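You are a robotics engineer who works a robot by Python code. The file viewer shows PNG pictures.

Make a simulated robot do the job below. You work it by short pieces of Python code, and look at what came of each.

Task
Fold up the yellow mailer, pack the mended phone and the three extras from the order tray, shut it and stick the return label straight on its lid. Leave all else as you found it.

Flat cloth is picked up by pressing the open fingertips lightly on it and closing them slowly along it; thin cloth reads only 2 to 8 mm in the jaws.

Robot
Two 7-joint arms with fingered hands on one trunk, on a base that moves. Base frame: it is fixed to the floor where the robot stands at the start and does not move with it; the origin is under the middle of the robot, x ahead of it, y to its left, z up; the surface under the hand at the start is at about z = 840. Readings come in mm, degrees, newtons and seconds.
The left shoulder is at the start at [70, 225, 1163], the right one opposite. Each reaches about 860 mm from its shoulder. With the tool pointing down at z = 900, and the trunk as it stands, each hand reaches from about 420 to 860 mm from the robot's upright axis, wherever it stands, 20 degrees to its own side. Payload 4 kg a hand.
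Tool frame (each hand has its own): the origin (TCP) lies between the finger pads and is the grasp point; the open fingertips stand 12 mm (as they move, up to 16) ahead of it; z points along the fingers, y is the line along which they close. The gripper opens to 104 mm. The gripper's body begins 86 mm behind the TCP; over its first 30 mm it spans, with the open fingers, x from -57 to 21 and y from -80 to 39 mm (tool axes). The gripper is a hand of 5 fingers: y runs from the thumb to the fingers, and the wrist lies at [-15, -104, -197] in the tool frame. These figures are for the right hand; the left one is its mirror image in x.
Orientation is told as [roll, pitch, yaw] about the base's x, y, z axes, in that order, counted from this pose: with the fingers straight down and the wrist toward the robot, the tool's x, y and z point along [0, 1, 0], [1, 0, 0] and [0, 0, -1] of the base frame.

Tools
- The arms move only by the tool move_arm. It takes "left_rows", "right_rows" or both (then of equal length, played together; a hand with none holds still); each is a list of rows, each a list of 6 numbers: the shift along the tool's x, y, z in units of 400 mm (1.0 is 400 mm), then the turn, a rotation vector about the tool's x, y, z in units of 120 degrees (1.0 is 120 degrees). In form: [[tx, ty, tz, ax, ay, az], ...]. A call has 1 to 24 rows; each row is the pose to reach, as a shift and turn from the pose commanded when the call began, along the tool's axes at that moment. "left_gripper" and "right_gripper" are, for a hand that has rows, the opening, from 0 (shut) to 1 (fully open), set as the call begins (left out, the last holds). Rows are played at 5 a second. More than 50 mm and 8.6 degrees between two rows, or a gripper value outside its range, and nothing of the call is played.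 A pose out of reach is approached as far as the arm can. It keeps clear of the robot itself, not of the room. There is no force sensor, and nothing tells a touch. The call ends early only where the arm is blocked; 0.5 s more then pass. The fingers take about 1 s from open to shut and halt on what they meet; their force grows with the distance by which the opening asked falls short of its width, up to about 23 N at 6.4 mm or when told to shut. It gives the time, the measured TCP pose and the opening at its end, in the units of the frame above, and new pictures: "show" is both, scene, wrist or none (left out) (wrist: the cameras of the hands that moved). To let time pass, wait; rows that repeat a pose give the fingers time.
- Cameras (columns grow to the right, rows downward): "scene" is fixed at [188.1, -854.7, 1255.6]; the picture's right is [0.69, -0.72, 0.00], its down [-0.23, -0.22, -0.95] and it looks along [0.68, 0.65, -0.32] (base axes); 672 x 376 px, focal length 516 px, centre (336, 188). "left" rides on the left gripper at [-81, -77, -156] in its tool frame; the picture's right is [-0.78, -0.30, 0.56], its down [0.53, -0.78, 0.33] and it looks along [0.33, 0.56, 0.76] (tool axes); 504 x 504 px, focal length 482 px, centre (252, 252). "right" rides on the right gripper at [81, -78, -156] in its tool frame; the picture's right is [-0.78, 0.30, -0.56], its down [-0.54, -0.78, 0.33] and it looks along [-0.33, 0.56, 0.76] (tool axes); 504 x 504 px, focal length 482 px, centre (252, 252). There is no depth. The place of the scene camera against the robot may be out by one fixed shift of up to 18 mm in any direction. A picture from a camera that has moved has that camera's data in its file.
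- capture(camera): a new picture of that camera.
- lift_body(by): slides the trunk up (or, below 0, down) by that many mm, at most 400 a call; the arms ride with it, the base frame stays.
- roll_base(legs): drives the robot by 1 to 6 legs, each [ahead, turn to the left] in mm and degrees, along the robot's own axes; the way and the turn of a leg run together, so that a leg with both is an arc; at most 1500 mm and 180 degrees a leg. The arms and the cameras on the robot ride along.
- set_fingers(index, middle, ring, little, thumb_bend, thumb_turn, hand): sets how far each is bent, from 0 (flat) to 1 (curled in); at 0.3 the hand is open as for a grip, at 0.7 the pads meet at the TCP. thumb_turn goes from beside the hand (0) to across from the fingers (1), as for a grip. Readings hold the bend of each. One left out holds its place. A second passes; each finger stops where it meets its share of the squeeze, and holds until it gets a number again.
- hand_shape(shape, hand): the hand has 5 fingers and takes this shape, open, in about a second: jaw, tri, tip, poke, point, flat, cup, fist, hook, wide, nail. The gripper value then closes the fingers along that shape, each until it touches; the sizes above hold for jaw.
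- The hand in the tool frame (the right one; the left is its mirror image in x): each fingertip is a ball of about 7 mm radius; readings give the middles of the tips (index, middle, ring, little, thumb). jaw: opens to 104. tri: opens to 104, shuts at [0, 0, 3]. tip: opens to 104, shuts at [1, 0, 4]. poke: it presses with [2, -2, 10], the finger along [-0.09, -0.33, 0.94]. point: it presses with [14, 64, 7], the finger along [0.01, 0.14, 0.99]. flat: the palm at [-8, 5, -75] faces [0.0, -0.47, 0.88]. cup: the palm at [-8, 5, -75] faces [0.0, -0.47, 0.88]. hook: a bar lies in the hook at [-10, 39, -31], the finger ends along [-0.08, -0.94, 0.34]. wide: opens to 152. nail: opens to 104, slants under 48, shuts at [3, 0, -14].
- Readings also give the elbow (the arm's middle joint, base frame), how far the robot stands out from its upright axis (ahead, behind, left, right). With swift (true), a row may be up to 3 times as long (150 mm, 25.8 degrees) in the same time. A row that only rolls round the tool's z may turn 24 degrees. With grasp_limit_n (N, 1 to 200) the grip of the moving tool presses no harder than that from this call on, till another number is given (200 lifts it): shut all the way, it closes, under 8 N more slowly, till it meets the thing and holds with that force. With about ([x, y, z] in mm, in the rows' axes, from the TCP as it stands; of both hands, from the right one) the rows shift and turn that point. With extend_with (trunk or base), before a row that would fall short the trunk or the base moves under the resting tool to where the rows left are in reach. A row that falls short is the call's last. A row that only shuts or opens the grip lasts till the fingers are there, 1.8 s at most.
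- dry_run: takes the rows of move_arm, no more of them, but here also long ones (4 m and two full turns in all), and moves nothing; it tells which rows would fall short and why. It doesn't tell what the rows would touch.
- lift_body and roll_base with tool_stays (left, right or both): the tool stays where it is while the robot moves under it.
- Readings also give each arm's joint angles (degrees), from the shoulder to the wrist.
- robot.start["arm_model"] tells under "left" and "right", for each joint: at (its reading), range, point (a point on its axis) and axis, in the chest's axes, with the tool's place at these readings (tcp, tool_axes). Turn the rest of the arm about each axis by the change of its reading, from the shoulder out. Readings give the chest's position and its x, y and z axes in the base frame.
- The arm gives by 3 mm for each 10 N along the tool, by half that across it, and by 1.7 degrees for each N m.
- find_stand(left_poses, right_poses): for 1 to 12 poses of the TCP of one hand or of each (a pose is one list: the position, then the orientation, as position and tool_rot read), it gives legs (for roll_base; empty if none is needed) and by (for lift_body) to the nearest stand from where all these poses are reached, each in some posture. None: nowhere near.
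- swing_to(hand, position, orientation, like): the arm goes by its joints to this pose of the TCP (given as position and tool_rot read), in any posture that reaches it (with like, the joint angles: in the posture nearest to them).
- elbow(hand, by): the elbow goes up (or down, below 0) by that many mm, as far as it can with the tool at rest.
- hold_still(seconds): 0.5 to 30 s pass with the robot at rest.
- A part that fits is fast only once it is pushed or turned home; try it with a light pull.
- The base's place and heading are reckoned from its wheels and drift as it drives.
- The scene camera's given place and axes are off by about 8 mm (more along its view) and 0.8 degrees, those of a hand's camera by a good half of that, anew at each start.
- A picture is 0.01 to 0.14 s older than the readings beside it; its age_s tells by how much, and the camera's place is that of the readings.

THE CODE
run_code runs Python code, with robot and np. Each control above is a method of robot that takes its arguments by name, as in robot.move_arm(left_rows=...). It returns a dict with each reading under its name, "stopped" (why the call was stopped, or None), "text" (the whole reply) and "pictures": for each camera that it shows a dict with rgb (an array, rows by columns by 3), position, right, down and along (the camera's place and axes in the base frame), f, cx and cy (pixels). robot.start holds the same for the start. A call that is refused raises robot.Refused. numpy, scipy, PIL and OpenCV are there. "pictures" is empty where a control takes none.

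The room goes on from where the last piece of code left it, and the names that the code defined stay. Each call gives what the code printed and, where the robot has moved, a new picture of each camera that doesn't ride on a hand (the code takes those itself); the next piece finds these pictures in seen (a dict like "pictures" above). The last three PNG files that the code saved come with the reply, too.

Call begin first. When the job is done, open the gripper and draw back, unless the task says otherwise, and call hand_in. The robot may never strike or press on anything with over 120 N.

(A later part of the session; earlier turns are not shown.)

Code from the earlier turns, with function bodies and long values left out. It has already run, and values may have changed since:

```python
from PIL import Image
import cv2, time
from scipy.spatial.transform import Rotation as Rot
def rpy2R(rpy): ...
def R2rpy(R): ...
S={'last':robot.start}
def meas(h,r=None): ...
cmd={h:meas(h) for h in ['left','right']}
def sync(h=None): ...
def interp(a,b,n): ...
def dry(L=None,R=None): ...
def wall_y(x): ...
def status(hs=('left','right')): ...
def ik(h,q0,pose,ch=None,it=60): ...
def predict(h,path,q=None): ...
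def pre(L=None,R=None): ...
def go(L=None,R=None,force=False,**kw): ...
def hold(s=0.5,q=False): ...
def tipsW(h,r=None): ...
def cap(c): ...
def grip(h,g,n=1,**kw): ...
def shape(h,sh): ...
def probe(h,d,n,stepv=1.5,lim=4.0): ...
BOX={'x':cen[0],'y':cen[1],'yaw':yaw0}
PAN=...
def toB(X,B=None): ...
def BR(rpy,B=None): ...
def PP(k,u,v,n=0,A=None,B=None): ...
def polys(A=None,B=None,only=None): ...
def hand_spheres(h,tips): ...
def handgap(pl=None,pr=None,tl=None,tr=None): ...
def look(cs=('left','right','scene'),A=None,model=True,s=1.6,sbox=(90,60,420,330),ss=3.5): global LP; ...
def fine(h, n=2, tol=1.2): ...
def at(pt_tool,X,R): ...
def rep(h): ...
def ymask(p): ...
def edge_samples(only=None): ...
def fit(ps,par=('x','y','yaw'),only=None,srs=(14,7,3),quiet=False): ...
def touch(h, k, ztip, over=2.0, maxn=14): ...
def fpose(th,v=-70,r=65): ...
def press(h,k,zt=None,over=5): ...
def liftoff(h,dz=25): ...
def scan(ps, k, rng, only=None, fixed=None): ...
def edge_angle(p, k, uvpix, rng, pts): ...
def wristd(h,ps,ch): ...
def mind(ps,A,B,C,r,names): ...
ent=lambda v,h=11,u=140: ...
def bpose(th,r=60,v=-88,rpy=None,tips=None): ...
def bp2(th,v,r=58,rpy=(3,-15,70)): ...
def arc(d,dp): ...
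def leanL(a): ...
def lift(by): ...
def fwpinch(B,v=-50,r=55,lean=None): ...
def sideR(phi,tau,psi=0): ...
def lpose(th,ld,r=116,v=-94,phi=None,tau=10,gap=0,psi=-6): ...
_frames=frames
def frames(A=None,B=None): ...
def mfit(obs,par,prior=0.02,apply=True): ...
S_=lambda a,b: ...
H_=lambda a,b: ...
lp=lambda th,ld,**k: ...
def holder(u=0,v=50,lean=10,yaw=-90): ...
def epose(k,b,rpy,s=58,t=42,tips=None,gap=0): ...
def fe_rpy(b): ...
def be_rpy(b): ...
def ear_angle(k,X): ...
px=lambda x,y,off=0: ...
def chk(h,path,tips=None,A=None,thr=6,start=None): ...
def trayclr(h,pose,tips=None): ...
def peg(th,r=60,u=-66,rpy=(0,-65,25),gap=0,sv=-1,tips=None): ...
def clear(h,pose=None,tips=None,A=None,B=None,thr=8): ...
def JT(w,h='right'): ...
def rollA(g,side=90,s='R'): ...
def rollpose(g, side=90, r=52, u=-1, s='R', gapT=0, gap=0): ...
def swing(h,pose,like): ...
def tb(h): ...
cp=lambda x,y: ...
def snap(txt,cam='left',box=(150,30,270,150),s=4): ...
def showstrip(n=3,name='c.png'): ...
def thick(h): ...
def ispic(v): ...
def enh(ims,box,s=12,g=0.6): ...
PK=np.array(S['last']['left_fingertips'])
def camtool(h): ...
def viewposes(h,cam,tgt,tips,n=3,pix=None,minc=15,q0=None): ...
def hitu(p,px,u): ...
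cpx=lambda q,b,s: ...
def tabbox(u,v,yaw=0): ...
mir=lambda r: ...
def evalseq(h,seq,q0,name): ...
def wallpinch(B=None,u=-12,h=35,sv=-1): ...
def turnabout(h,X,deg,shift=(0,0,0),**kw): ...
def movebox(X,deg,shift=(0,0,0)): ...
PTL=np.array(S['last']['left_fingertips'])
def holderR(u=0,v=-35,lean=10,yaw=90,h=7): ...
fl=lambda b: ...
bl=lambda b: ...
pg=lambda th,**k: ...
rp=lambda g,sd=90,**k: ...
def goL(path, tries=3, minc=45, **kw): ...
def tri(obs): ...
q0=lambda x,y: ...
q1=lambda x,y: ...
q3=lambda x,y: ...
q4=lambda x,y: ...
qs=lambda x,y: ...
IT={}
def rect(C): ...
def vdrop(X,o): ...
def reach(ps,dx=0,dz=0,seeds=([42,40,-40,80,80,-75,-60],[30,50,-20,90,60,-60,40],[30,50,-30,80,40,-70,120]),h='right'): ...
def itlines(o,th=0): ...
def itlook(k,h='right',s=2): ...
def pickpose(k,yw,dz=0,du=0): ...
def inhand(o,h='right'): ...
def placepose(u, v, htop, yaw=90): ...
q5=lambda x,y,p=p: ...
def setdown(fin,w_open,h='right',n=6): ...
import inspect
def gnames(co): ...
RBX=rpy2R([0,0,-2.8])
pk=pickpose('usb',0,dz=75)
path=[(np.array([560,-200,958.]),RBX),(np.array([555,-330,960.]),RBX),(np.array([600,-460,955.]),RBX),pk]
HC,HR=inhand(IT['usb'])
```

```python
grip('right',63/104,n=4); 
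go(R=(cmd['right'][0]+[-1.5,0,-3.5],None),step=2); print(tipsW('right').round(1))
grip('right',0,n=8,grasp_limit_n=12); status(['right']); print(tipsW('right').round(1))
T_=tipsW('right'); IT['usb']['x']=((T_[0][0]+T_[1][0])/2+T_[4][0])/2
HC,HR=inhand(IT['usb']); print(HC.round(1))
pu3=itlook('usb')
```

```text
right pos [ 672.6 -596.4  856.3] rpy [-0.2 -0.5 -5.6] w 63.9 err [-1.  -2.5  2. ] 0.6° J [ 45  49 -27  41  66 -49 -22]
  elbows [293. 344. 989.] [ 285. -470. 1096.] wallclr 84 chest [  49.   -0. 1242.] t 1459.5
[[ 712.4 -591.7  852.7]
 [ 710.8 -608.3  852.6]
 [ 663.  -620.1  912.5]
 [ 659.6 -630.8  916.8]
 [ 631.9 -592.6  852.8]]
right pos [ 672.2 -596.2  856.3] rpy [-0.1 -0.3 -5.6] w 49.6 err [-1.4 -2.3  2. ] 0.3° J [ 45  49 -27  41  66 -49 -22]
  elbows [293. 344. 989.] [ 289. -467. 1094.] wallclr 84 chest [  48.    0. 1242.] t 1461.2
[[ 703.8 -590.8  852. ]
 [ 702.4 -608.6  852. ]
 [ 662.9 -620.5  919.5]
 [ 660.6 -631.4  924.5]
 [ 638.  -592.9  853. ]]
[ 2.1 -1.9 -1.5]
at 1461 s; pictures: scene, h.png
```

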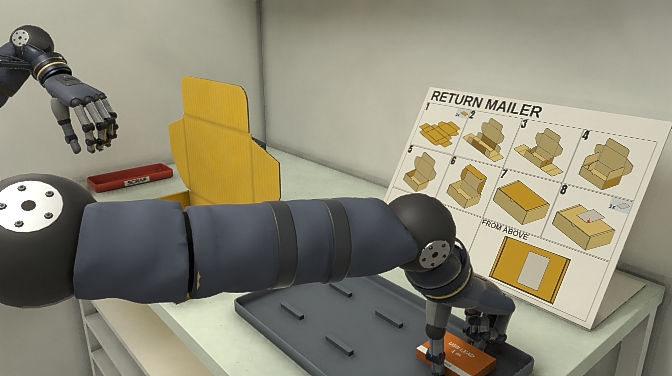

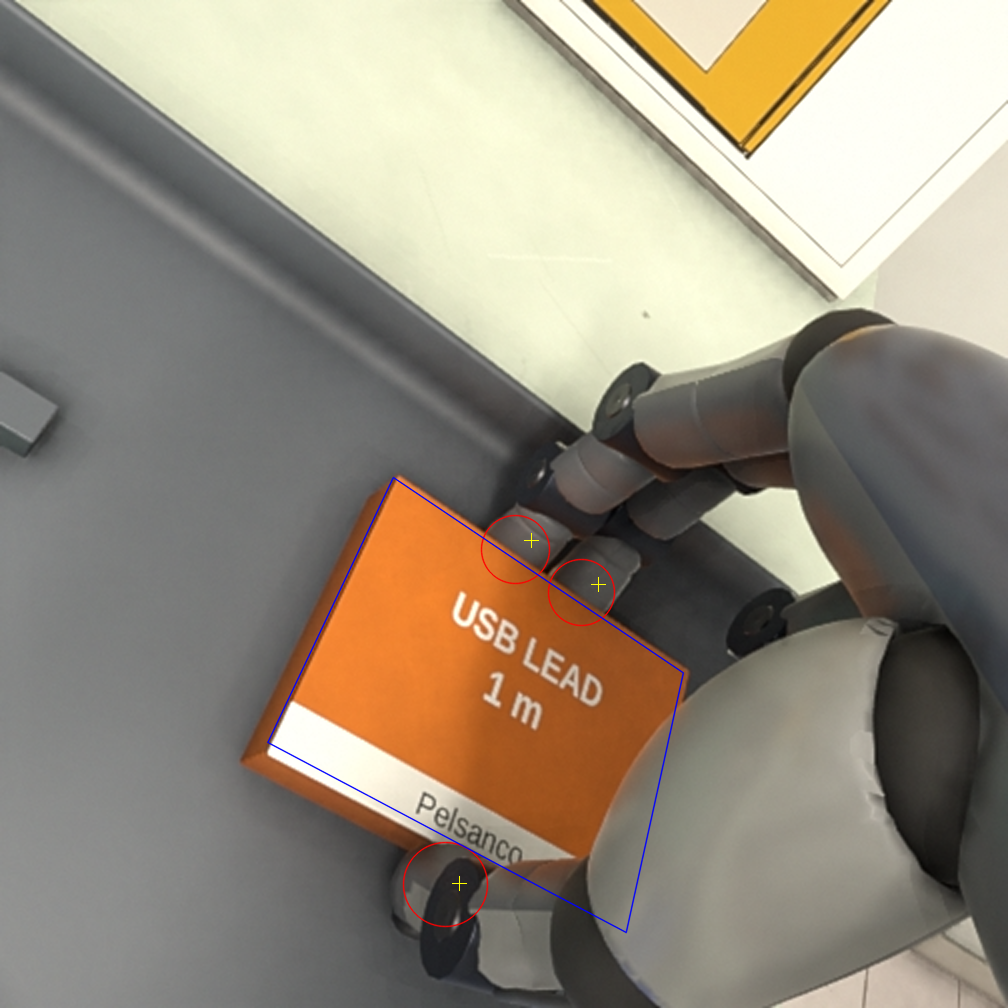

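```python
go(R=(cmd['right'][0]+[0,0,8],None),step=4,quiet=True)
go(R=(cmd['right'][0]+[0,0,32],None),step=10)
P_,R_=meas('right'); o_=dict(IT['usb']); c_=P_+R_@HC; o_.update(x=c_[0],y=c_[1],z=c_[2]); IT['held']=o_
pu4=itlook('held'); print(np.array(S['last']['right_fingertips']).round(1))
fin=placepose(2,-35,15.5+12,yaw=0); print(fin[0].round(1),R2rpy(fin[1]).round(1),toB(fin[0]).round(1))
up=(np.array([cmd['right'][0][0]-15,cmd['right'][0][1]+15,935.]),cmd['right'][1])
above=(np.array([fin[0][0],fin[0][1],956.]),fin[1])
path=[up,(np.array([600,-460,955.]),RBX),(np.array([560,-330,960.]),RBX),(np.array([565,-220,958.]),RBX),above]
print(chk('right',path+[fin],thr=15))
```

```text
right pos [ 673.2 -595.6  895.3] rpy [-0.2 -0.6 -5.5] w 49.1 err [-0.4 -1.7  1. ] 0.6° J [ 45  52 -27  47  65 -53 -18]
  elbows [293. 344. 989.] [ 281. -479. 1104.] wallclr 84 chest [  49.   -0. 1242.] t 1463.2
[[  8.5  30.9   4.4]
 [ -9.4  31.2   4.5]
 [-24.4  -4.7 -65.1]
 [-36.7  -6.5 -69.7]
 [ -0.1 -34.4   3.1]]
[ 587.2 -149.5  869.5] [ 0.   0.  -2.9] [  3.9 -37.1  26. ]
{'hand': (120, 'i1', 'cam'), 'lid': ('m1', 9.5), 'back': ('m1', 9.5), 'base': ('m3', 13.5)}
at 1463 s; pictures: scene, h.png
```

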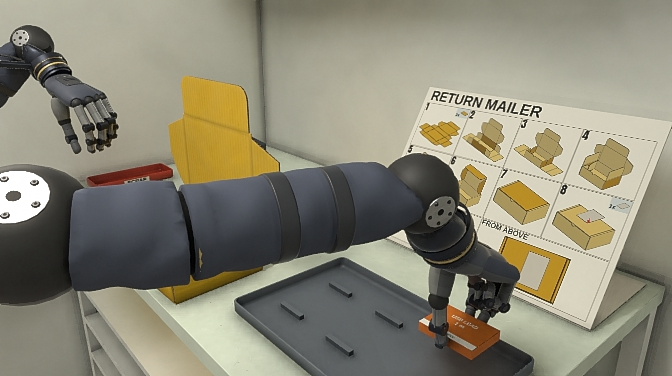

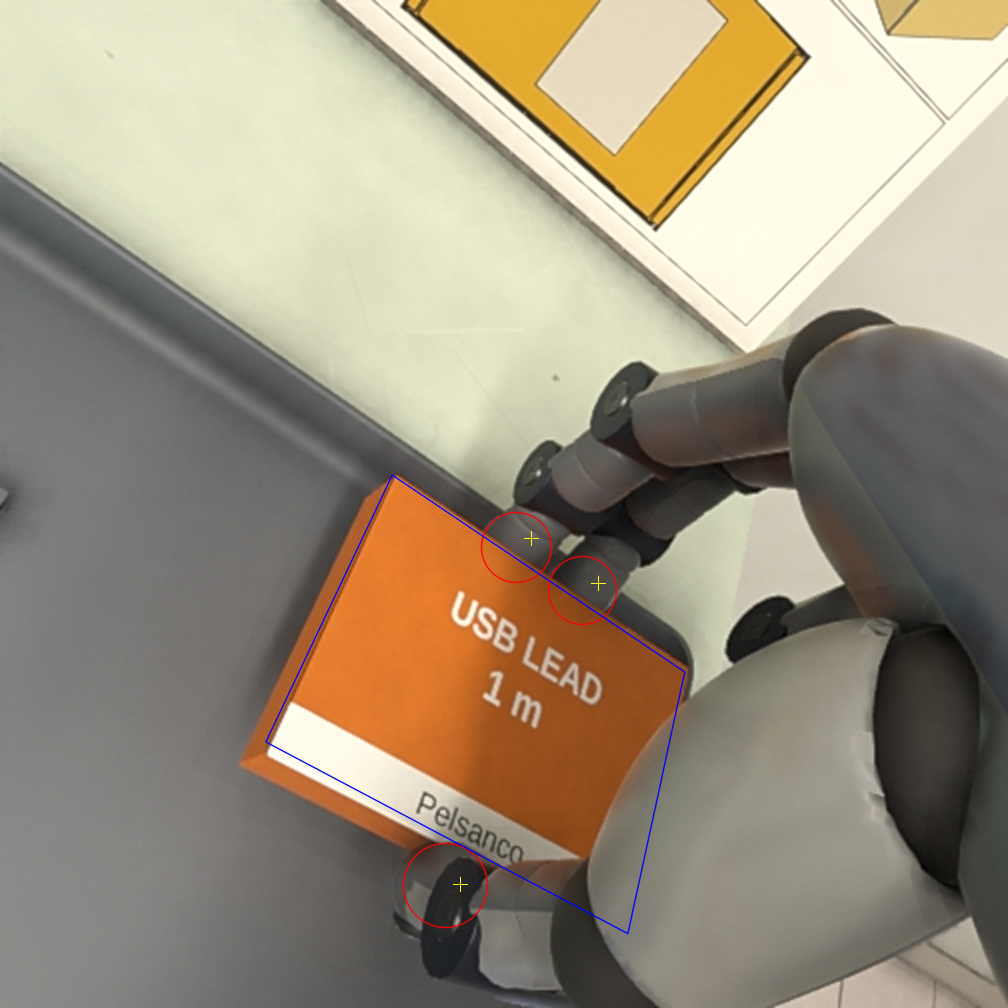

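```python
go(R=path,step=25,astep=6); fine('right')
go(R=(fin[0]+[0,0,45],fin[1]),step=15,quiet=True); fine('right'); status(['right']); look(cs=('left','right'),model=False)
```

```text
right pos [ 588.3 -147.6  954.5] rpy [ 0.1 -0.6 -3.1] w 49.0 err [ 1.1  1.9 -1.5] 0.6° J [ 41  33 -47 115  24 -93  54]
  elbows [293. 344. 989.] [ 315. -396. 1039.] wallclr 84 chest [  49.   -0. 1241.] t 1468.1
right pos [ 586.5 -148.5  914.1] rpy [ 0.2  0.  -2.9] w 49.0 err [-0.7  1.  -0.4] 0.2° J [ 37  34 -48 112  21 -87  54]
  elbows [293. 344. 989.] [ 301. -395. 1024.] wallclr 84 chest [  49.   -0. 1242.] t 1471.2
at 1471 s; pictures: scene, h.png
```

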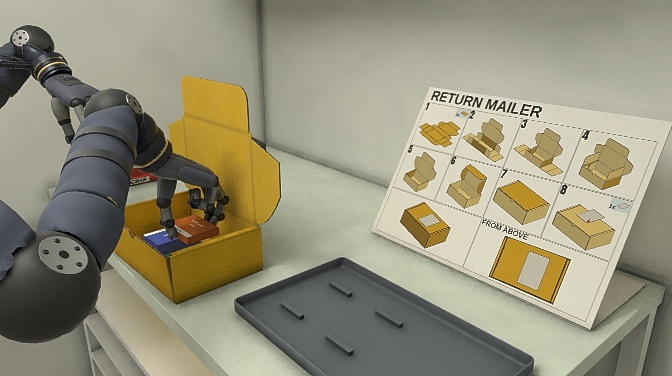

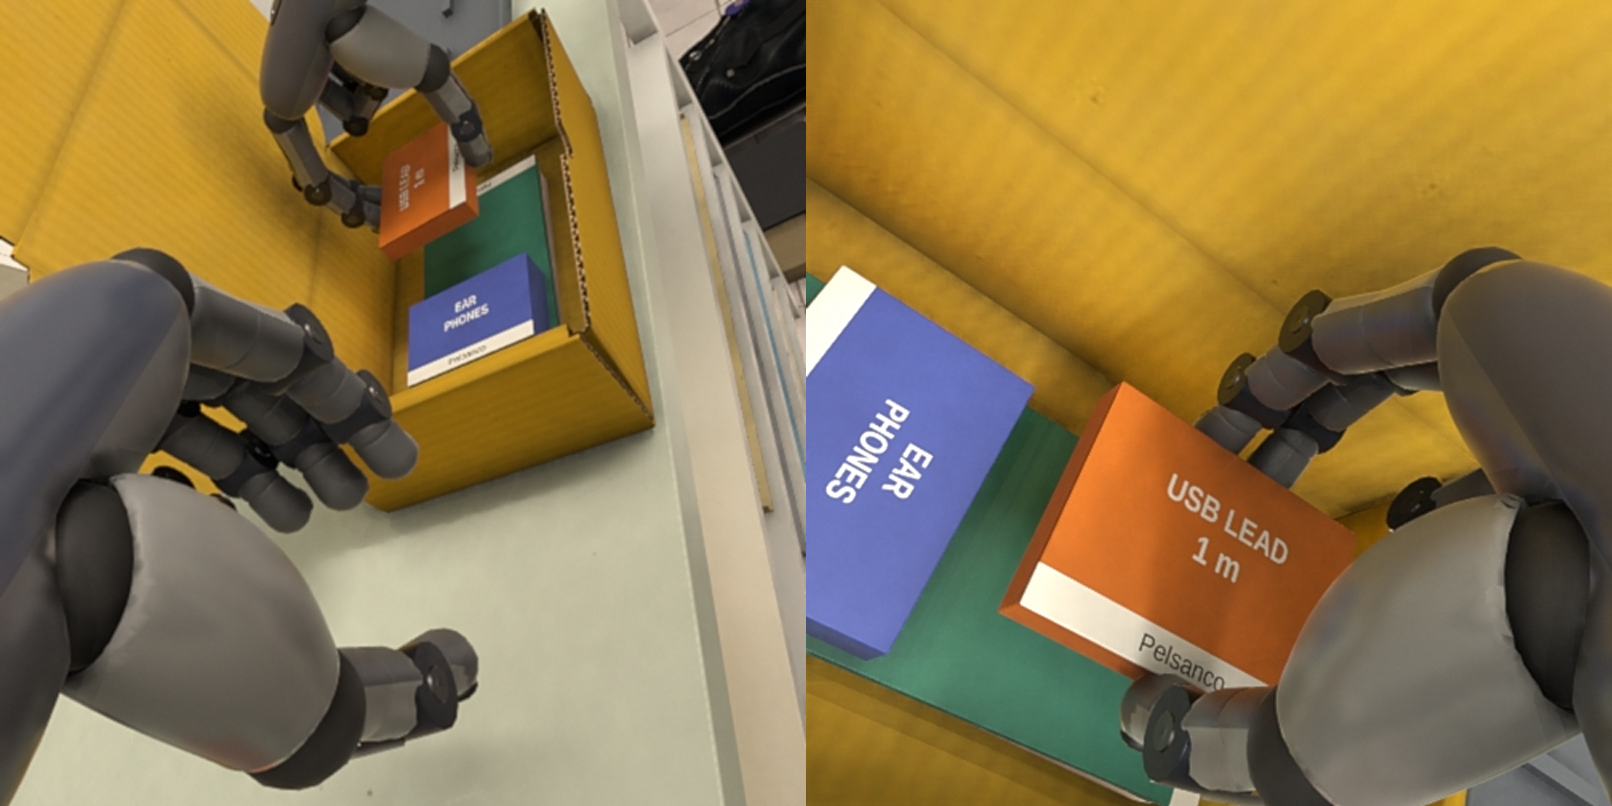

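```python
setdown(fin,64,n=7)
go(R=(cmd['right'][0]+[0,0,25],None),step=8,quiet=True)
go(R=(np.array([cmd['right'][0][0]-12,cmd['right'][0][1],965.]),None),step=20)
look(model=False)
```

```text
[  5.3 -36.1  31. ] -0.5
[  4.7 -36.7  29.6] -0.4
[  3.9 -36.3  29.7] 1.2
[  4.2 -36.7  27.8] 0.8
[  4.3 -36.7  27.7] 2.2
63.7 [[43.9, -27.5, 22.7], [43.3, -46.3, 24.1], [-2.7, -61.2, 83.4], [-36.1, -35.9, 24.5]]
right pos [ 575.6 -147.6  963.4] rpy [-0.1 -0.4 -2.9] w 63.7 err [ 0.4  1.9 -1.6] 0.4° J [ 41  33 -46 117  24 -96  54]
  elbows [293. 344. 989.] [ 316. -396. 1036.] wallclr 84 chest [  51.    0. 1240.] t 1481.2
at 1481 s; pictures: scene, s.png, h.png
```

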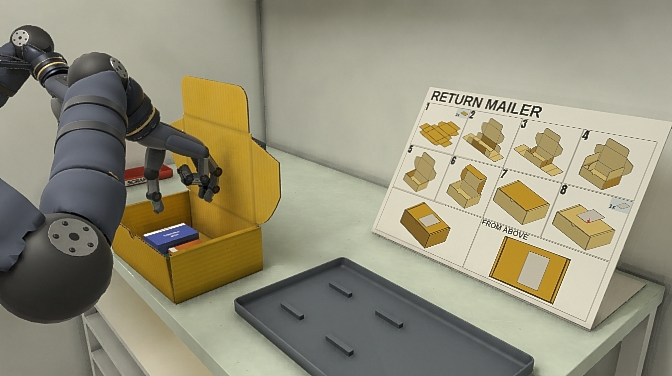

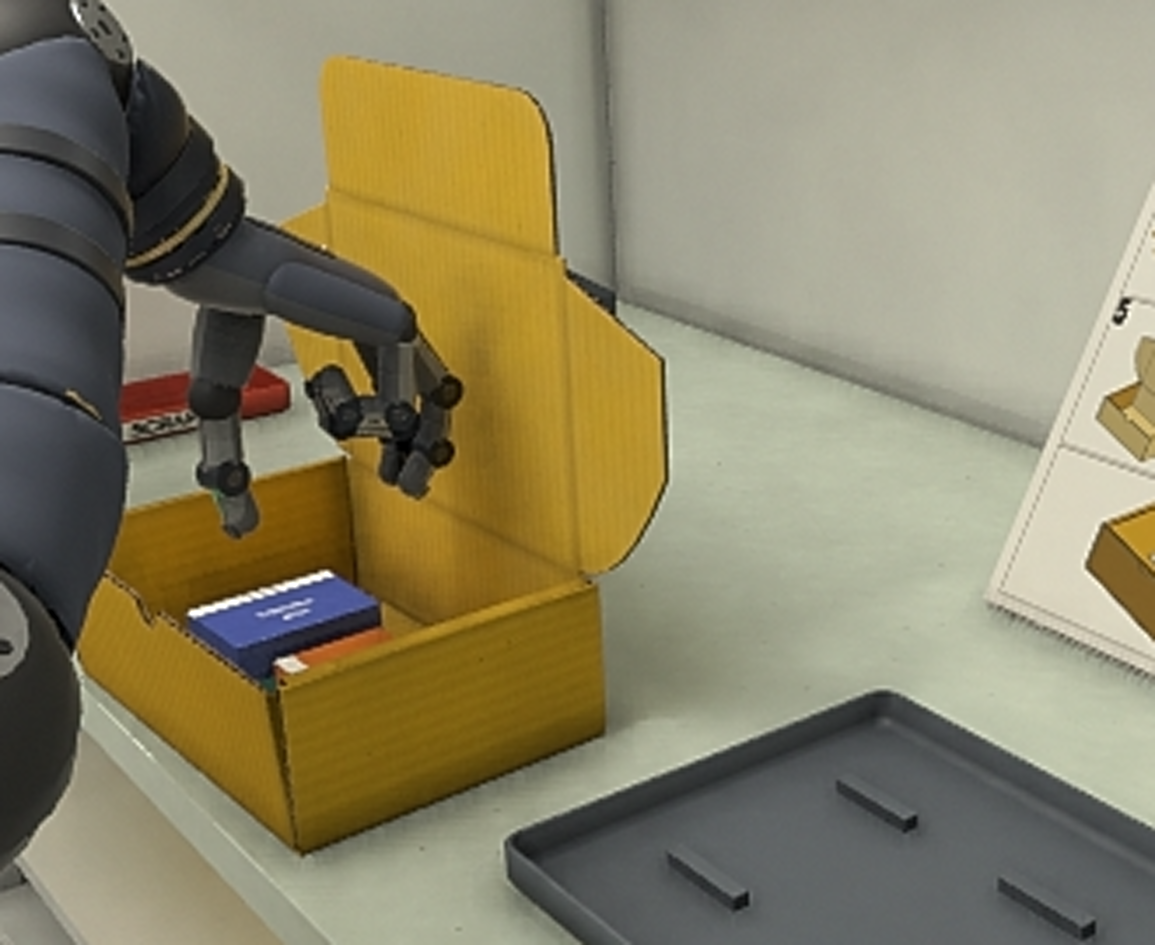

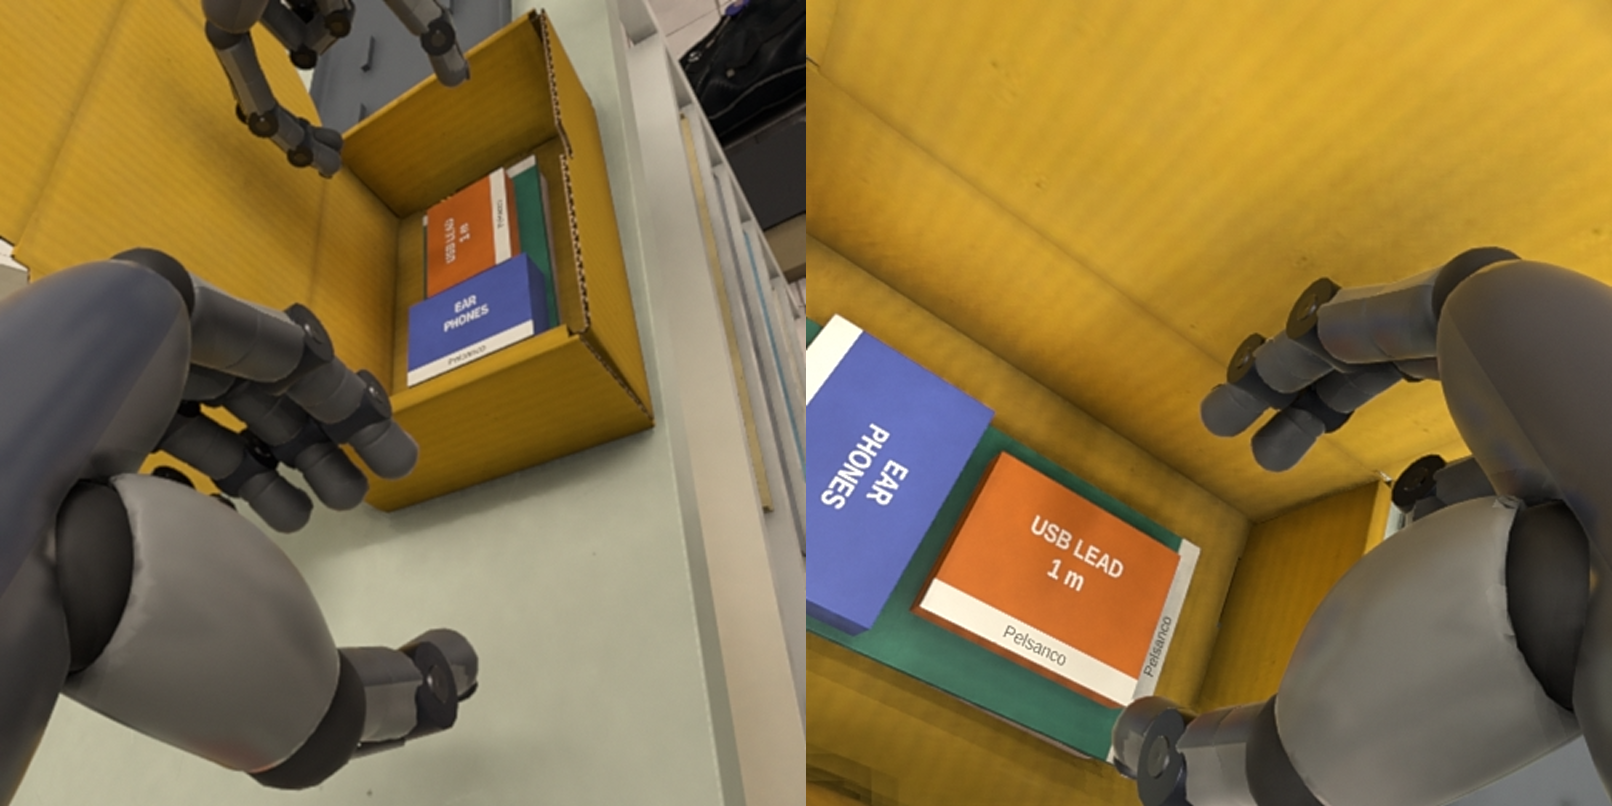

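```python
for k_ in ('lid','tuck','wingL','wingR','front','back','sideL','spL','inL'):
    print(k_,[np.round(x_,1).tolist() if isinstance(x_,(np.ndarray,list,tuple,float)) else x_ for x_ in PAN[k_]])
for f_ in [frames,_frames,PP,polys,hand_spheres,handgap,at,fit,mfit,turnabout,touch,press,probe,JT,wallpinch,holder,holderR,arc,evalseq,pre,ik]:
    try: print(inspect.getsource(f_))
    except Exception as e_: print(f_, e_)
p_=cap('scene'); Image.fromarray(cv2.resize(p_['rgb'][80:340,365:672],None,fx=5,fy=5,interpolation=cv2.INTER_CUBIC)).save('s.png')
```

```text
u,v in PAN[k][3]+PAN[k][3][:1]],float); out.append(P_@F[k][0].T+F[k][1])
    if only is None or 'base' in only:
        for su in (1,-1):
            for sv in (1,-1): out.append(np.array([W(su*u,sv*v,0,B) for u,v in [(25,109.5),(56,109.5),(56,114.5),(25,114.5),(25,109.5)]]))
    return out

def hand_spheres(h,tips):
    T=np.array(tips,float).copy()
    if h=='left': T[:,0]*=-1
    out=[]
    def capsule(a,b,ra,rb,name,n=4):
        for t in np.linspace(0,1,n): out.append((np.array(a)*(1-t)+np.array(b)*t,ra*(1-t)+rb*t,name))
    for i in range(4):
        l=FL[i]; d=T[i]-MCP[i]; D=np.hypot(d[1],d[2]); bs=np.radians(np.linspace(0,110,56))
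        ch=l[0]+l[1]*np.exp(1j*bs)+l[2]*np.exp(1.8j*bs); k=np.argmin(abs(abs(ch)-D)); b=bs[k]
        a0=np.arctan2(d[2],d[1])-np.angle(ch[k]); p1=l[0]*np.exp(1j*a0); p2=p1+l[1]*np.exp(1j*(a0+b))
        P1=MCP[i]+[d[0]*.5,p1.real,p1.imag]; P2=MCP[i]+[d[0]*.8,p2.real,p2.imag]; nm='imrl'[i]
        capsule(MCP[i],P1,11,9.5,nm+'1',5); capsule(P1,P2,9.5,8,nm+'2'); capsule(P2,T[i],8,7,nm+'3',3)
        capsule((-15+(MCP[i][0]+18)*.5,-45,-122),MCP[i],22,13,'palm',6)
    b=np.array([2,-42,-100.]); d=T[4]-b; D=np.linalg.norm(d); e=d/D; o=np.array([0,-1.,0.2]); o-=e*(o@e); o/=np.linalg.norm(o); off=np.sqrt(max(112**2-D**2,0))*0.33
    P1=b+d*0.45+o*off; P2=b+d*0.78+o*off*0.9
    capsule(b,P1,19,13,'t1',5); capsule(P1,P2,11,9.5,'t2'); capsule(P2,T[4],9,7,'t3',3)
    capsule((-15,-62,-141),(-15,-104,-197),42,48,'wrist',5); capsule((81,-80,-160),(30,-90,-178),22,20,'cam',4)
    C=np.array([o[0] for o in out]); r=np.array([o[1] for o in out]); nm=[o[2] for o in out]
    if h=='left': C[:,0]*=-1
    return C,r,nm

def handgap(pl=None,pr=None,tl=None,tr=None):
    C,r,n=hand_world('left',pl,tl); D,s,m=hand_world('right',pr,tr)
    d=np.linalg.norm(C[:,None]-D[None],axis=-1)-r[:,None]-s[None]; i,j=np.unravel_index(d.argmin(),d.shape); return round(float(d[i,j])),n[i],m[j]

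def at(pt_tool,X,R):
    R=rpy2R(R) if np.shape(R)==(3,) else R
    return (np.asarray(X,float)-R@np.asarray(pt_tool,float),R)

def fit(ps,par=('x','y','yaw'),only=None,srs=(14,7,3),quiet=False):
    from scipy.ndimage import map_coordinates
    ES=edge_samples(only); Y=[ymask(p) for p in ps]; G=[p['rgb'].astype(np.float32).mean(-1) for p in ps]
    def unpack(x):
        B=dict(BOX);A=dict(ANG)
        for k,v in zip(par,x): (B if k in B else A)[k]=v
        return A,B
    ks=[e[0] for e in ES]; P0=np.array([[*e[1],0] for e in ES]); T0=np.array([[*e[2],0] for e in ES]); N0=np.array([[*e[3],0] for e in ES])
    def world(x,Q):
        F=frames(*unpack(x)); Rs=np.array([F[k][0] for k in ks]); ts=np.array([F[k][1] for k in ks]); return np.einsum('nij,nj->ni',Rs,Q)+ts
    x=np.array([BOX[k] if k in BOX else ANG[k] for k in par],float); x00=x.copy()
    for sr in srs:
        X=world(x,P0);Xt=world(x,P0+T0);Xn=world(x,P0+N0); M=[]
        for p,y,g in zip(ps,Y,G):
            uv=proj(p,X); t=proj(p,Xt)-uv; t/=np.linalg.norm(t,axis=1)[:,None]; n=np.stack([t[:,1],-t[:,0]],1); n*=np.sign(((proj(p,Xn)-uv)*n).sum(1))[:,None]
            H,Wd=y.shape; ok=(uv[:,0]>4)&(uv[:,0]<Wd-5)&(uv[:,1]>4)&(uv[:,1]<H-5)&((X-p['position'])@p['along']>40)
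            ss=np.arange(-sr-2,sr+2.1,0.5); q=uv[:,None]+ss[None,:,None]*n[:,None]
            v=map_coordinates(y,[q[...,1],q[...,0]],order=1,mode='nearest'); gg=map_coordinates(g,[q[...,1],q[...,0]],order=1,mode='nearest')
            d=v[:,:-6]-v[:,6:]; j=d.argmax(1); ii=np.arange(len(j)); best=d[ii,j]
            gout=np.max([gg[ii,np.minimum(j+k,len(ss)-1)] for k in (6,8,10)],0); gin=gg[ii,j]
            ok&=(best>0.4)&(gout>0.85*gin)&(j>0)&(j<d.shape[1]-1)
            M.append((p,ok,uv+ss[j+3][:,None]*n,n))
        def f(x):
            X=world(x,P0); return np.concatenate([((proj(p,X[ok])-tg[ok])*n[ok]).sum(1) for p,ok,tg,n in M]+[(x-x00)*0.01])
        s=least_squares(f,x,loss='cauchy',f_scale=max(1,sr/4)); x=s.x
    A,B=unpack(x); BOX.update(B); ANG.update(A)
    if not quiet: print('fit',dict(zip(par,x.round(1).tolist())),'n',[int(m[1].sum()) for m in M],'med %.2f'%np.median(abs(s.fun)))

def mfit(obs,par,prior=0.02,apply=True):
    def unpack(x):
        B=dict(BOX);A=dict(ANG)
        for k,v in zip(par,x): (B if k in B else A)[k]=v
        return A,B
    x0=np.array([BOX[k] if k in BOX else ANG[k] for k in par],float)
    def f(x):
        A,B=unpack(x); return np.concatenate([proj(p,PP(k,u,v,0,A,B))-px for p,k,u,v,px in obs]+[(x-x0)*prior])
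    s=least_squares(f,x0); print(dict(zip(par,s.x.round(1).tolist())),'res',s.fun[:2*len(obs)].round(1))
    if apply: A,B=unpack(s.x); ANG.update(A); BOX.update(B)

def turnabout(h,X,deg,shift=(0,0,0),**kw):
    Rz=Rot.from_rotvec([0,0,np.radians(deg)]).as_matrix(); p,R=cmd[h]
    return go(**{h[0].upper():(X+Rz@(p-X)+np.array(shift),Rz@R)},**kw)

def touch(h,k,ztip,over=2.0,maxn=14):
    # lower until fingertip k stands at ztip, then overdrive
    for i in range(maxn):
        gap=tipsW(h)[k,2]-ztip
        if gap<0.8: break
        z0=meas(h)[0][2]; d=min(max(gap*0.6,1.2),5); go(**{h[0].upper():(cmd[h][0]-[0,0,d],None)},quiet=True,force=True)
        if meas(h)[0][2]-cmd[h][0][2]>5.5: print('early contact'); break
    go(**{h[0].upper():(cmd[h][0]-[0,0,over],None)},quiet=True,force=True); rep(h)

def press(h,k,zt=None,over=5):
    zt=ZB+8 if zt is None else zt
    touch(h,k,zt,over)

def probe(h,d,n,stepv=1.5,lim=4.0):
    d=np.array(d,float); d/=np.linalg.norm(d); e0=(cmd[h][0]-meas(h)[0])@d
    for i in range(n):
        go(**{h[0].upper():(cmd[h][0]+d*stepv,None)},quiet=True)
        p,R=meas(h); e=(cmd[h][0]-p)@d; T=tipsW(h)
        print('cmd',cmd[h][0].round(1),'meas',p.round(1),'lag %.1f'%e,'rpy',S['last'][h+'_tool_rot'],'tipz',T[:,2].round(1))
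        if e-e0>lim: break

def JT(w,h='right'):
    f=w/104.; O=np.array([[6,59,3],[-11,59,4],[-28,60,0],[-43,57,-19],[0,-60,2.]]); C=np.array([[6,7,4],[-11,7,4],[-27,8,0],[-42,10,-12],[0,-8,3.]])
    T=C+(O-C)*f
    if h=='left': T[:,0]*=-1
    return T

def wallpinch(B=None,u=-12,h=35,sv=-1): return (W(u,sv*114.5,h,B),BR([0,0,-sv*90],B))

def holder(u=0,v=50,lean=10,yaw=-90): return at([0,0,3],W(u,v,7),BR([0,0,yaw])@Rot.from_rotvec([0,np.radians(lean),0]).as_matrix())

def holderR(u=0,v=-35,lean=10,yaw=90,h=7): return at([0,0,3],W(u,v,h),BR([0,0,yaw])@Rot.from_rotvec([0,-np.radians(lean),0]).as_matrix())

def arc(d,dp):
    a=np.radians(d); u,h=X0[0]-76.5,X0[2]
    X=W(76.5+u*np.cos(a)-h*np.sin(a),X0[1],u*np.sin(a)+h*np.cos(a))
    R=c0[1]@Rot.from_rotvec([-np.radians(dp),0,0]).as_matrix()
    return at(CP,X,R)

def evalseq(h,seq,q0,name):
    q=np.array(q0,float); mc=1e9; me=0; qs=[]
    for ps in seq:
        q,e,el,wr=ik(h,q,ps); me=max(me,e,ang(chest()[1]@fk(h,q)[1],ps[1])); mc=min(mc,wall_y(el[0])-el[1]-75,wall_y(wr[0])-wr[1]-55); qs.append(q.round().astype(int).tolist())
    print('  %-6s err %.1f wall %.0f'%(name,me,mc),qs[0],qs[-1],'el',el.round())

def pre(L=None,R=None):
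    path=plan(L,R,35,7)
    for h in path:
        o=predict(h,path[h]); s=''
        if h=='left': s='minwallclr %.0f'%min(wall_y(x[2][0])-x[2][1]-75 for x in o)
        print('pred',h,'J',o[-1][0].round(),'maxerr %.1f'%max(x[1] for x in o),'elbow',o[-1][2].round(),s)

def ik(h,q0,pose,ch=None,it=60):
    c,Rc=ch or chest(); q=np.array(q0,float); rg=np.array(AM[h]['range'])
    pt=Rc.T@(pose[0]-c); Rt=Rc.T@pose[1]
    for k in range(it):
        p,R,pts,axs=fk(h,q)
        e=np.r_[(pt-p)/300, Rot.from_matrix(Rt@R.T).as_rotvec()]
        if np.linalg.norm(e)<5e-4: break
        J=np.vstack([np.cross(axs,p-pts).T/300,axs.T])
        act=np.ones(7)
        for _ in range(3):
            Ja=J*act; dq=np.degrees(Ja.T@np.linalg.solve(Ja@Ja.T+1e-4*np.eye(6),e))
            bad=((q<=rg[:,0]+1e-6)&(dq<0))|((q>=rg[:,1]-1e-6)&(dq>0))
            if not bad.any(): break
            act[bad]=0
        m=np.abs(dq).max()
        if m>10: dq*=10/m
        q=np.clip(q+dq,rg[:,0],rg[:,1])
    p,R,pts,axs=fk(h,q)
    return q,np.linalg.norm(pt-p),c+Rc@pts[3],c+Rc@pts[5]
at 1481 s; pictures: s.png
```

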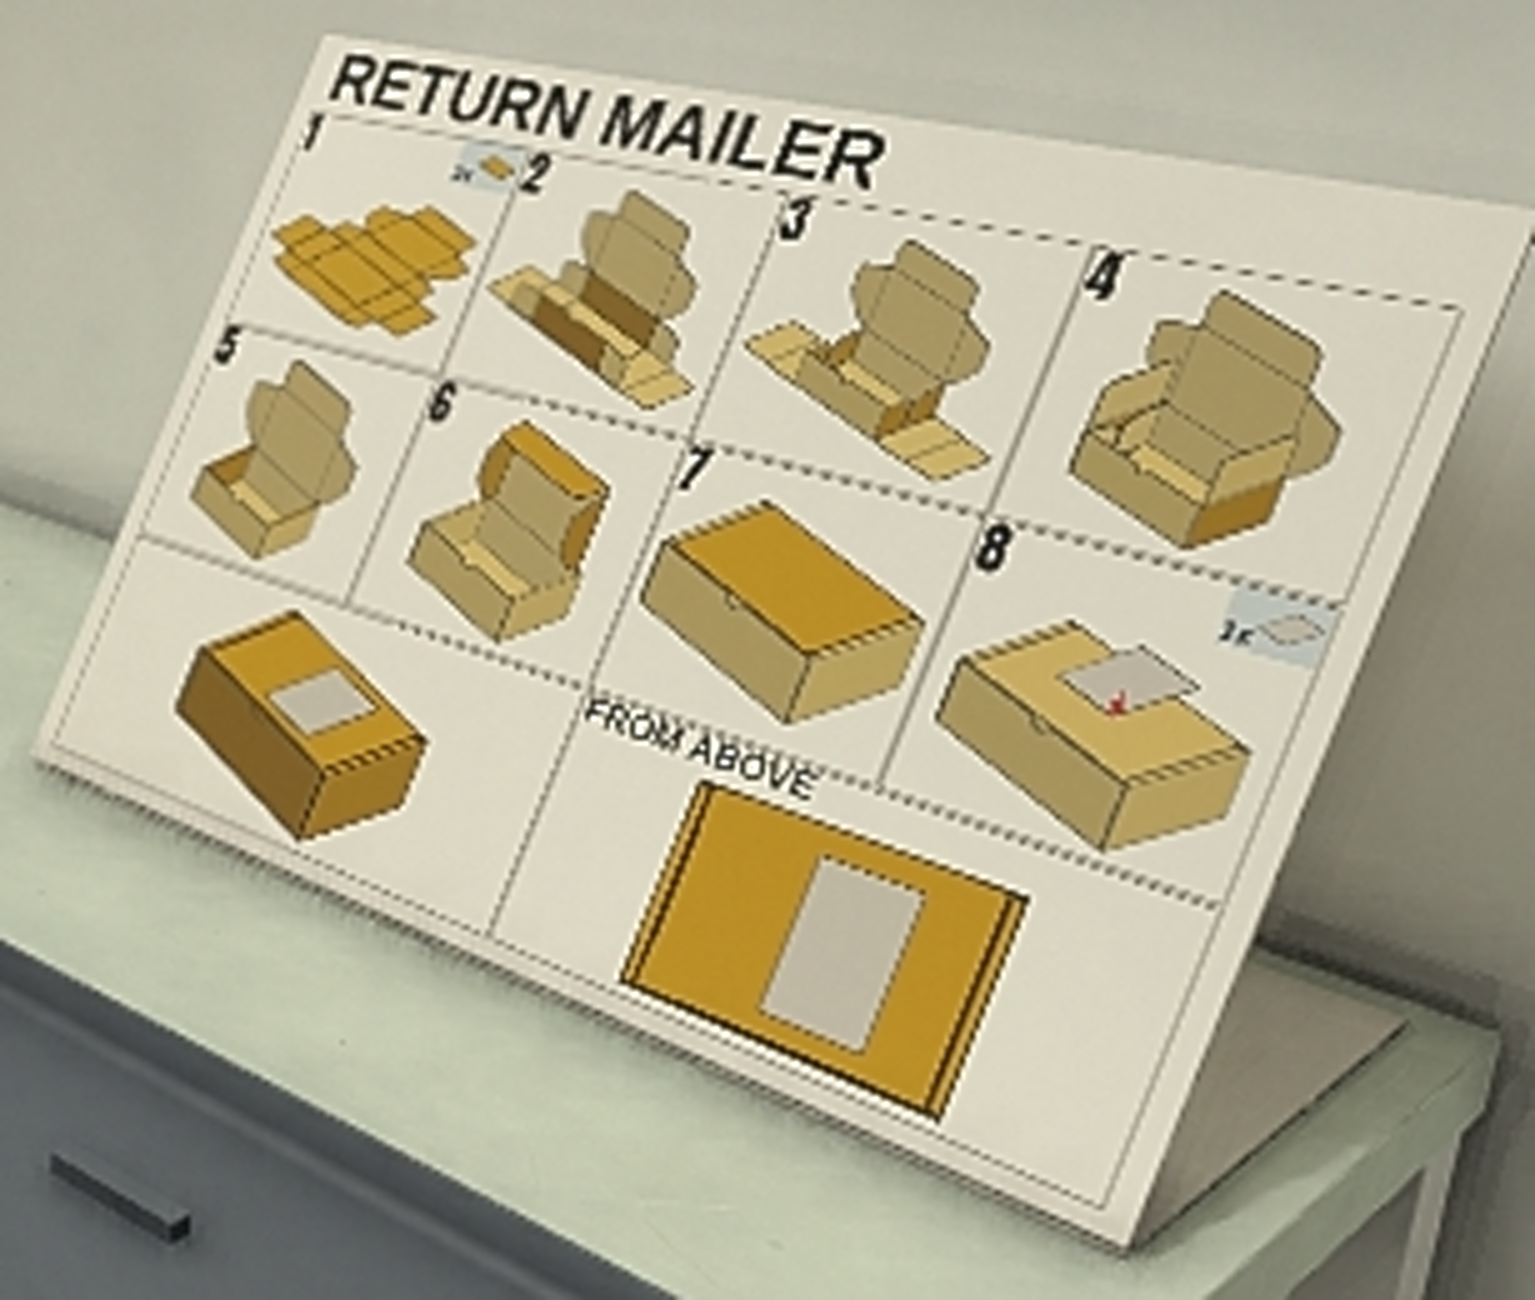

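```python
PKR=PK.copy(); PKR[:,0]*=-1
print(PTL)
def sup_pose(phi=11,s=133,v=0,pitch=-75,yaw=-25,roll=0):
    return at(PTL[0],PP('lid',153+s,v,8,{'lid':phi}),BR([0,pitch,yaw])@Rot.from_rotvec([0,0,np.radians(roll)]).as_matrix())
def tk_pose(phi,beta,d=58,v=0,pitch=-25,yaw=25,off=8):
    return at(PKR[0],PP('tuck',303.5+d,v,-off,{'lid':phi,'tuck':beta}),BR([0,pitch,yaw]))
qL=np.array(S['last']['left_joint angles']); qR=np.array(S['last']['right_joint angles'])
for pitch in (-60,-70,-80):
  for yaw in (-15,-35):
    ps=sup_pose(pitch=pitch,yaw=yaw); o=predict('left',interp(cmd['left'],ps,12)); q,e,el,wr=o[-1]
    print('sup',pitch,yaw,q.round(),round(e,1),'el',el.round(),'wr',wr.round(),'wall',round(min(wall_y(x_[2][0])-x_[2][1]-75 for x_ in o)),clear('left',ps,PTL,{'lid':11,'tuck':85},thr=15))
for pitch in (-15,-30):
  for yaw in (10,35,60):
    seq=[tk_pose(11,b,pitch=pitch-b*0.1,yaw=yaw) for b in range(0,91,15)]
    o=predict('right',interp(cmd['right'],seq[0],12)+seq)
    print('push',pitch,yaw,o[12][0].round(),o[-1][0].round(),round(max(x_[1] for x_ in o),1),'el',o[12][2].round(),clear('right',seq[0],PKR,{'lid':11,'tuck':0},thr=5),handgap(sup_pose(),seq[-1],PTL,PKR))
```

```text
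[[-14.5  62.1   0.5]
 [  9.   -7.4 -58.1]
 [ 25.3  -8.8 -62.4]
 [ 37.  -10.4 -66.2]
 [-18.5  30.9 -26.6]]
sup -60 -15 [ -6. -23. -24. 103. -19.  -8.  -5.] 0.0 el [105.  89. 940.] wr [ 393.   -8. 1003.] wall 95 {'lid': ('i3', 0.0), 'tuck': ('i2', -9.4)}
sup -60 -35 [  4. -10. -20. 103.  51. -23. -56.] 0.1 el [160. 159. 919.] wr [ 444.   65. 1003.] wall 95 {'lid': ('i3', 0.0), 'tuck': ('palm', -12.0)}
sup -70 -15 [ -2. -16. -28.  95.  32.  10. -49.] 0.0 el [129. 127. 925.] wr [404. -12. 960.] wall 96 {'lid': ('i3', 0.0), 'tuck': ('i1', -10.4)}
sup -70 -35 [   3.  -14.  -15.   94.   96.  -24. -103.] 0.1 el [155. 138. 923.] wr [453.  58. 960.] wall 96 {'lid': ('i3', 0.0), 'tuck': ('i1', -9.7)}
sup -80 -15 [ 13.  -0. -47.  84.  56.  37. -55.] 0.0 el [210. 208. 922.] wr [423. -18. 919.] wall 96 {'front': ('wrist', -4.4), 'lid': ('i3', 0.0), 'tuck': ('i1', -2.6)}
sup -80 -35 [   4.  -23.   -5.   83.  113.  -40. -128.] 0.0 el [162.  94. 940.] wr [468.  46. 919.] wall 96 {'front': ('wrist', -19.3), 'lid': ('i3', 0.0), 'tuck': ('i1', -1.7), 'feL': ('wrist', -17.5), 'sideL': ('wrist', -19.4), 'spL': ('wrist', -17.5), 'inL': ('wrist', -15.3)}
push -15 10 [ 59.  29. -41. 117.  31. -97.  44.] [ 43.  36. -47. 134.  13. -89.  53.] 0.0 el [ 379. -373. 1099.] {'tuck': ('i3', 0.0)} (11, 'i1', 'i3')
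push -15 35 [ 57.  36. -36. 112.  53. -80.  20.] [ 36.  43. -33. 129.  41. -66.  26.] 0.0 el [ 358. -408. 1103.] {'tuck': ('i3', 0.0)} (10, 'i1', 'i3')
push -15 60 [ 59.  36. -34. 100.  78. -76. -12.] [ 37.  44. -28. 116.  76. -60. -13.] 0.0 el [ 360. -412. 1112.] {'tuck': ('i3', 0.0)} (10, 'i1', 'i3')
push -30 10 [ 51.  34. -43. 126.  16. -86.  49.] [ 34.  40. -50. 137.  -9. -77.  59.] 0.0 el [ 348. -397. 1074.] {'tuck': ('i3', 0.0)} (11, 'i1', 'i3')
push -30 35 [ 47.  43. -35. 120.  46. -61.  24.] [ 23.  48. -31. 132.  27. -44.  30.] 0.0 el [ 314. -442. 1084.] {'tuck': ('i3', 0.0)} (11, 'i1', 'i3')
push -30 60 [ 50.  43. -32. 105.  85. -57. -18.] [ 27.  49. -26. 116.  87. -40. -27.] 0.0 el [ 319. -443. 1092.] {'tuck': ('i3', 0.0)} (11, 'i1', 'i3')
at 1481 s; pictures: none, as the robot has not moved
```

```python
res_=[]
for pitch in (-45,-55,-65):
  for yaw in (-40,-50,-60):
   for roll in (0,-25,25):
    ps=sup_pose(pitch=pitch,yaw=yaw,v=78,roll=roll,s=130); o=predict('left',interp(cmd['left'],ps,10)); q,e,el,wr=o[-1]
    c_=clear('left',ps,PTL,{'lid':11,'tuck':88},thr=25); c_.pop('lid',None)
    print(pitch,yaw,roll,q.round(),round(e,1),'el',el.round(),'wall',round(min(wall_y(x_[2][0])-x_[2][1]-75 for x_ in o)),c_)
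```

```text
-45 -40 0 [  9.  -2. -10. 113.  43. -51. -36.] 0.0 el [194. 208. 918.] wall 92 {'tuck': ('i2', -6.9), 'wingL': ('l1', 13.8)}
-45 -40 -25 [  0. -15. -14. 119.  14. -47.  -9.] 0.0 el [142. 135. 923.] wall 94 {'tuck': ('i2', -7.5), 'wingL': ('i2', 14.0)}
-45 -40 25 [ 20.   5.  -9. 103.  63. -61. -62.] 0.0 el [255. 251. 939.] wall 91 {'tuck': ('i2', -6.3), 'wingL': ('r1', -2.1)}
-45 -50 0 [ 15.   1.  -7. 106.  58. -58. -46.] 0.0 el [225. 226. 927.] wall 92 {'tuck': ('i2', -7.3), 'wingL': ('l1', -0.7)}
-45 -50 -25 [  6.  -9. -10. 116.  32. -53. -16.] 0.0 el [173. 173. 918.] wall 94 {'tuck': ('i2', -8.0), 'wingL': ('i2', 11.7)}
-45 -50 25 [ 27.   6.  -8.  93.  74. -69. -71.] 0.0 el [287. 253. 956.] wall 91 {'tuck': ('i2', -6.7), 'wingL': ('r2', -5.8)}
-45 -60 0 [ 21.   2.  -5.  97.  70. -65. -54.] 0.0 el [258. 236. 940.] wall 92 {'tuck': ('i2', -7.8), 'wingL': ('l2', -9.9)}
-45 -60 -25 [ 11.  -4.  -7. 111.  48. -58. -24.] 0.0 el [204. 202. 921.] wall 94 {'tuck': ('i2', -8.5), 'wingL': ('i2', 8.3)}
-45 -60 25 [ 34.   5.  -7.  82.  82. -77. -80.] 0.0 el [320. 253. 978.] wall 91 {'tuck': ('i2', -7.2), 'wingL': ('m2', -7.2)}
-55 -40 0 [  5.  -5.  -7. 108.  59. -42. -55.] 0.0 el [172. 193. 916.] wall 93 {'tuck': ('i2', -8.8), 'wingL': ('l1', 14.0)}
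-55 -40 -25 [ -4. -17. -10. 114.  32. -34. -26.] 0.0 el [120. 124. 926.] wall 95 {'tuck': ('i2', -8.0), 'wingL': ('i2', 13.9)}
-55 -40 25 [ 16.   2.  -6.  99.  73. -55. -78.] 0.0 el [234. 233. 930.] wall 91 {'tuck': ('i2', -9.5), 'wingL': ('r1', -6.4)}
-55 -50 0 [ 11.  -3.  -4. 101.  71. -52. -63.] 0.0 el [206. 204. 922.] wall 93 {'tuck': ('i2', -8.3), 'wingL': ('l1', -0.2)}
-55 -50 -25 [  2. -12.  -7. 111.  48. -42. -32.] 0.0 el [150. 157. 918.] wall 95 {'tuck': ('i2', -7.5), 'wingL': ('i2', 11.3)}
-55 -50 25 [ 23.   2.  -4.  90.  82. -66. -85.] 0.0 el [269. 235. 945.] wall 92 {'tuck': ('i2', -9.0), 'wingL': ('r2', -8.8)}
-55 -60 0 [ 18.  -2.  -1.  92.  80. -62. -68.] 0.0 el [242. 214. 933.] wall 93 {'tuck': ('i2', -7.7), 'wingL': ('l1', -9.8)}
-55 -60 -25 [  7.  -7.  -3. 106.  61. -51. -38.] 0.0 el [184. 181. 919.] wall 95 {'tuck': ('i2', -6.9), 'wingL': ('i2', 7.3)}
-55 -60 25 [ 31.   2.  -3.  78.  88. -75. -91.] 0.0 el [307. 238. 967.] wall 92 {'tuck': ('i2', -8.5), 'wingL': ('m2', -8.2)}
-65 -40 0 [  4.  -9.  -4. 101.  81. -40. -81.] 0.1 el [164. 169. 917.] wall 94 {'tuck': ('i2', -8.4), 'wingL': ('l1', 12.6)}
-65 -40 -25 [ -4. -15. -10. 107.  62. -22. -51.] 0.0 el [116. 136. 922.] wall 96 {'tuck': ('i2', -7.6), 'wingL': ('i2', 14.3)}
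-65 -40 25 [ 14.  -3.  -2.  94.  86. -54. -97.] 0.0 el [222. 209. 926.] wall 92 {'tuck': ('i2', -9.5), 'wingL': ('l1', -8.6)}
-65 -50 0 [ 10.  -8.   1.  94.  86. -52. -81.] 0.0 el [198. 177. 923.] wall 94 {'tuck': ('i2', -4.9), 'wingL': ('l1', -1.0)}
-65 -50 -25 [  0. -14.  -4. 104.  71. -37. -55.] 0.0 el [141. 141. 921.] wall 96 {'tuck': ('i2', -4.5), 'wingL': ('i2', 11.4)}
-65 -50 25 [  21.   -2.    0.   84.   91.  -66. -100.] 0.0 el [260. 214. 941.] wall 92 {'tuck': ('i2', -5.6), 'wingL': ('r2', -9.0)}
-65 -60 0 [ 17.  -6.   3.  85.  91. -63. -82.] 0.0 el [236. 190. 932.] wall 94 {'tuck': ('i2', -3.7), 'wingL': ('l1', -10.8)}
-65 -60 -25 [  6. -12.   0.  99.  77. -49. -55.] 0.0 el [174. 157. 921.] wall 96 {'tuck': ('i2', -2.7), 'wingL': ('i2', 7.6)}
-65 -60 25 [  29.   -1.    0.   72.   96.  -76. -103.] 0.0 el [301. 220. 963.] wall 93 {'tuck': ('i2', -4.5), 'wingL': ('m1', -9.3)}
at 1481 s; pictures: none, as the robot has not moved
```

```python
VT=45; PH=13
shape('right','poke'); PKR=np.array(S['last']['right_fingertips']); print(PKR)
p0=tk_pose(-0.7,1,v=VT,pitch=-22,yaw=35,off=17)
pa=(p0[0]+[0,0,45],p0[1]); pb=(np.array([590,-120,1120.]),p0[1])
print(chk('right',[pb,pa,p0],PKR,thr=15)); pre(R=[pb,pa,p0])
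sp=sup_pose(phi=PH,s=126,v=VT,pitch=-48,yaw=-40); pre(L=sp); print(clear('left',sp,PTL,{'lid':PH,'tuck':70},thr=20),clear('left',sp,PTL,thr=40))
for b in (0,30,50,70): print(b,handgap(sp,tk_pose(PH,b,v=VT,pitch=-22-b*0.1,yaw=35),PTL,PKR))
r=dry(R=[pb,pa,p0],L=[sp,sp,sp])
```

```text
[[  2.2   4.    4.1]
 [ -9.1  -3.4 -43.1]
 [-25.   -7.5 -52.7]
 [-38.9  -9.  -56.8]
 [  9.2  -0.7 -38.1]]
{'hand': (143, 'i1', 'cam'), 'tuck': ('i3', 9.1)}
pred right J [ 59.  30. -40. 104.  47. -70.  19.] maxerr 0.0 elbow [ 377. -379. 1101.] 
pred left J [  7.  -6. -13. 111.  42. -45. -40.] maxerr 0.0 elbow [181. 188. 918.] minwallclr 97
{'lid': ('i3', 0.0), 'tuck': ('i1', -10.9), 'wingL': ('l1', 14.4)} {'lid': ('i3', 29.5), 'tuck': ('i3', 38.9)}
0 (48, 'i1', 'i3')
30 (35, 'i1', 'i3')
50 (28, 'i1', 'i3')
70 (24, 'i1', 'i3')
every row is in reach
left fingertips at the last pose, as now bent (base frame): [[618.0, -48.0, 1009.0], [630.0, -36.0, 1010.0], [639.0, -22.0, 1013.0], [644.0, -6.0, 1023.0], [595.0, -19.0, 969.0]]
right fingertips at the last pose, as now bent (base frame): [[680.0, -71.0, 1128.0], [666.0, -93.0, 1170.0], [668.0, -110.0, 1177.0], [673.0, -124.0, 1181.0], [660.0, -75.0, 1167.0]]
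at 1483 s; pictures: scene
```

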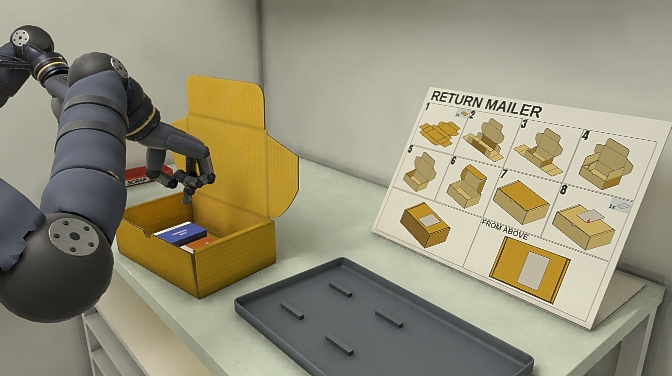

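```python
hold(0.5,True); status()
ps_=[cap('scene'),cap('left'),cap('right')]
BOX['x']+=15; BOX['yaw']+=6
fit(ps_[:1],par=('x','y','yaw','lid'),srs=(20,10,5)); fit(ps_,par=('x','y','yaw','lid','tuck','front'),srs=(10,5,3))
look()
```

```text
left pos [ 537.3  123.  1006.2] rpy [  0.  -10.2 -77.2] w 38.7 err [ 0.  -0.9 -0.5] 0.0° J [ 31  22 -11 108  71 -98 -38]
right pos [ 575.8 -147.6  963.1] rpy [-0.1 -0.4 -2.9] w 0.1 err [ 0.6  1.9 -1.9] 0.4° J [ 41  33 -46 117  24 -96  54]
  elbows [293. 344. 989.] [ 316. -396. 1036.] wallclr 84 chest [  51.    0. 1240.] t 1483.3
fit {'x': 602.3, 'y': -119.7, 'yaw': 3.8, 'lid': -2.1} n [392] med 0.49
fit {'x': 601.6, 'y': -117.8, 'yaw': 3.5, 'lid': -2.6, 'tuck': 1.3, 'front': 85.0} n [347, 206, 15] med 0.49
at 1483 s; pictures: scene, s.png, h.png
```

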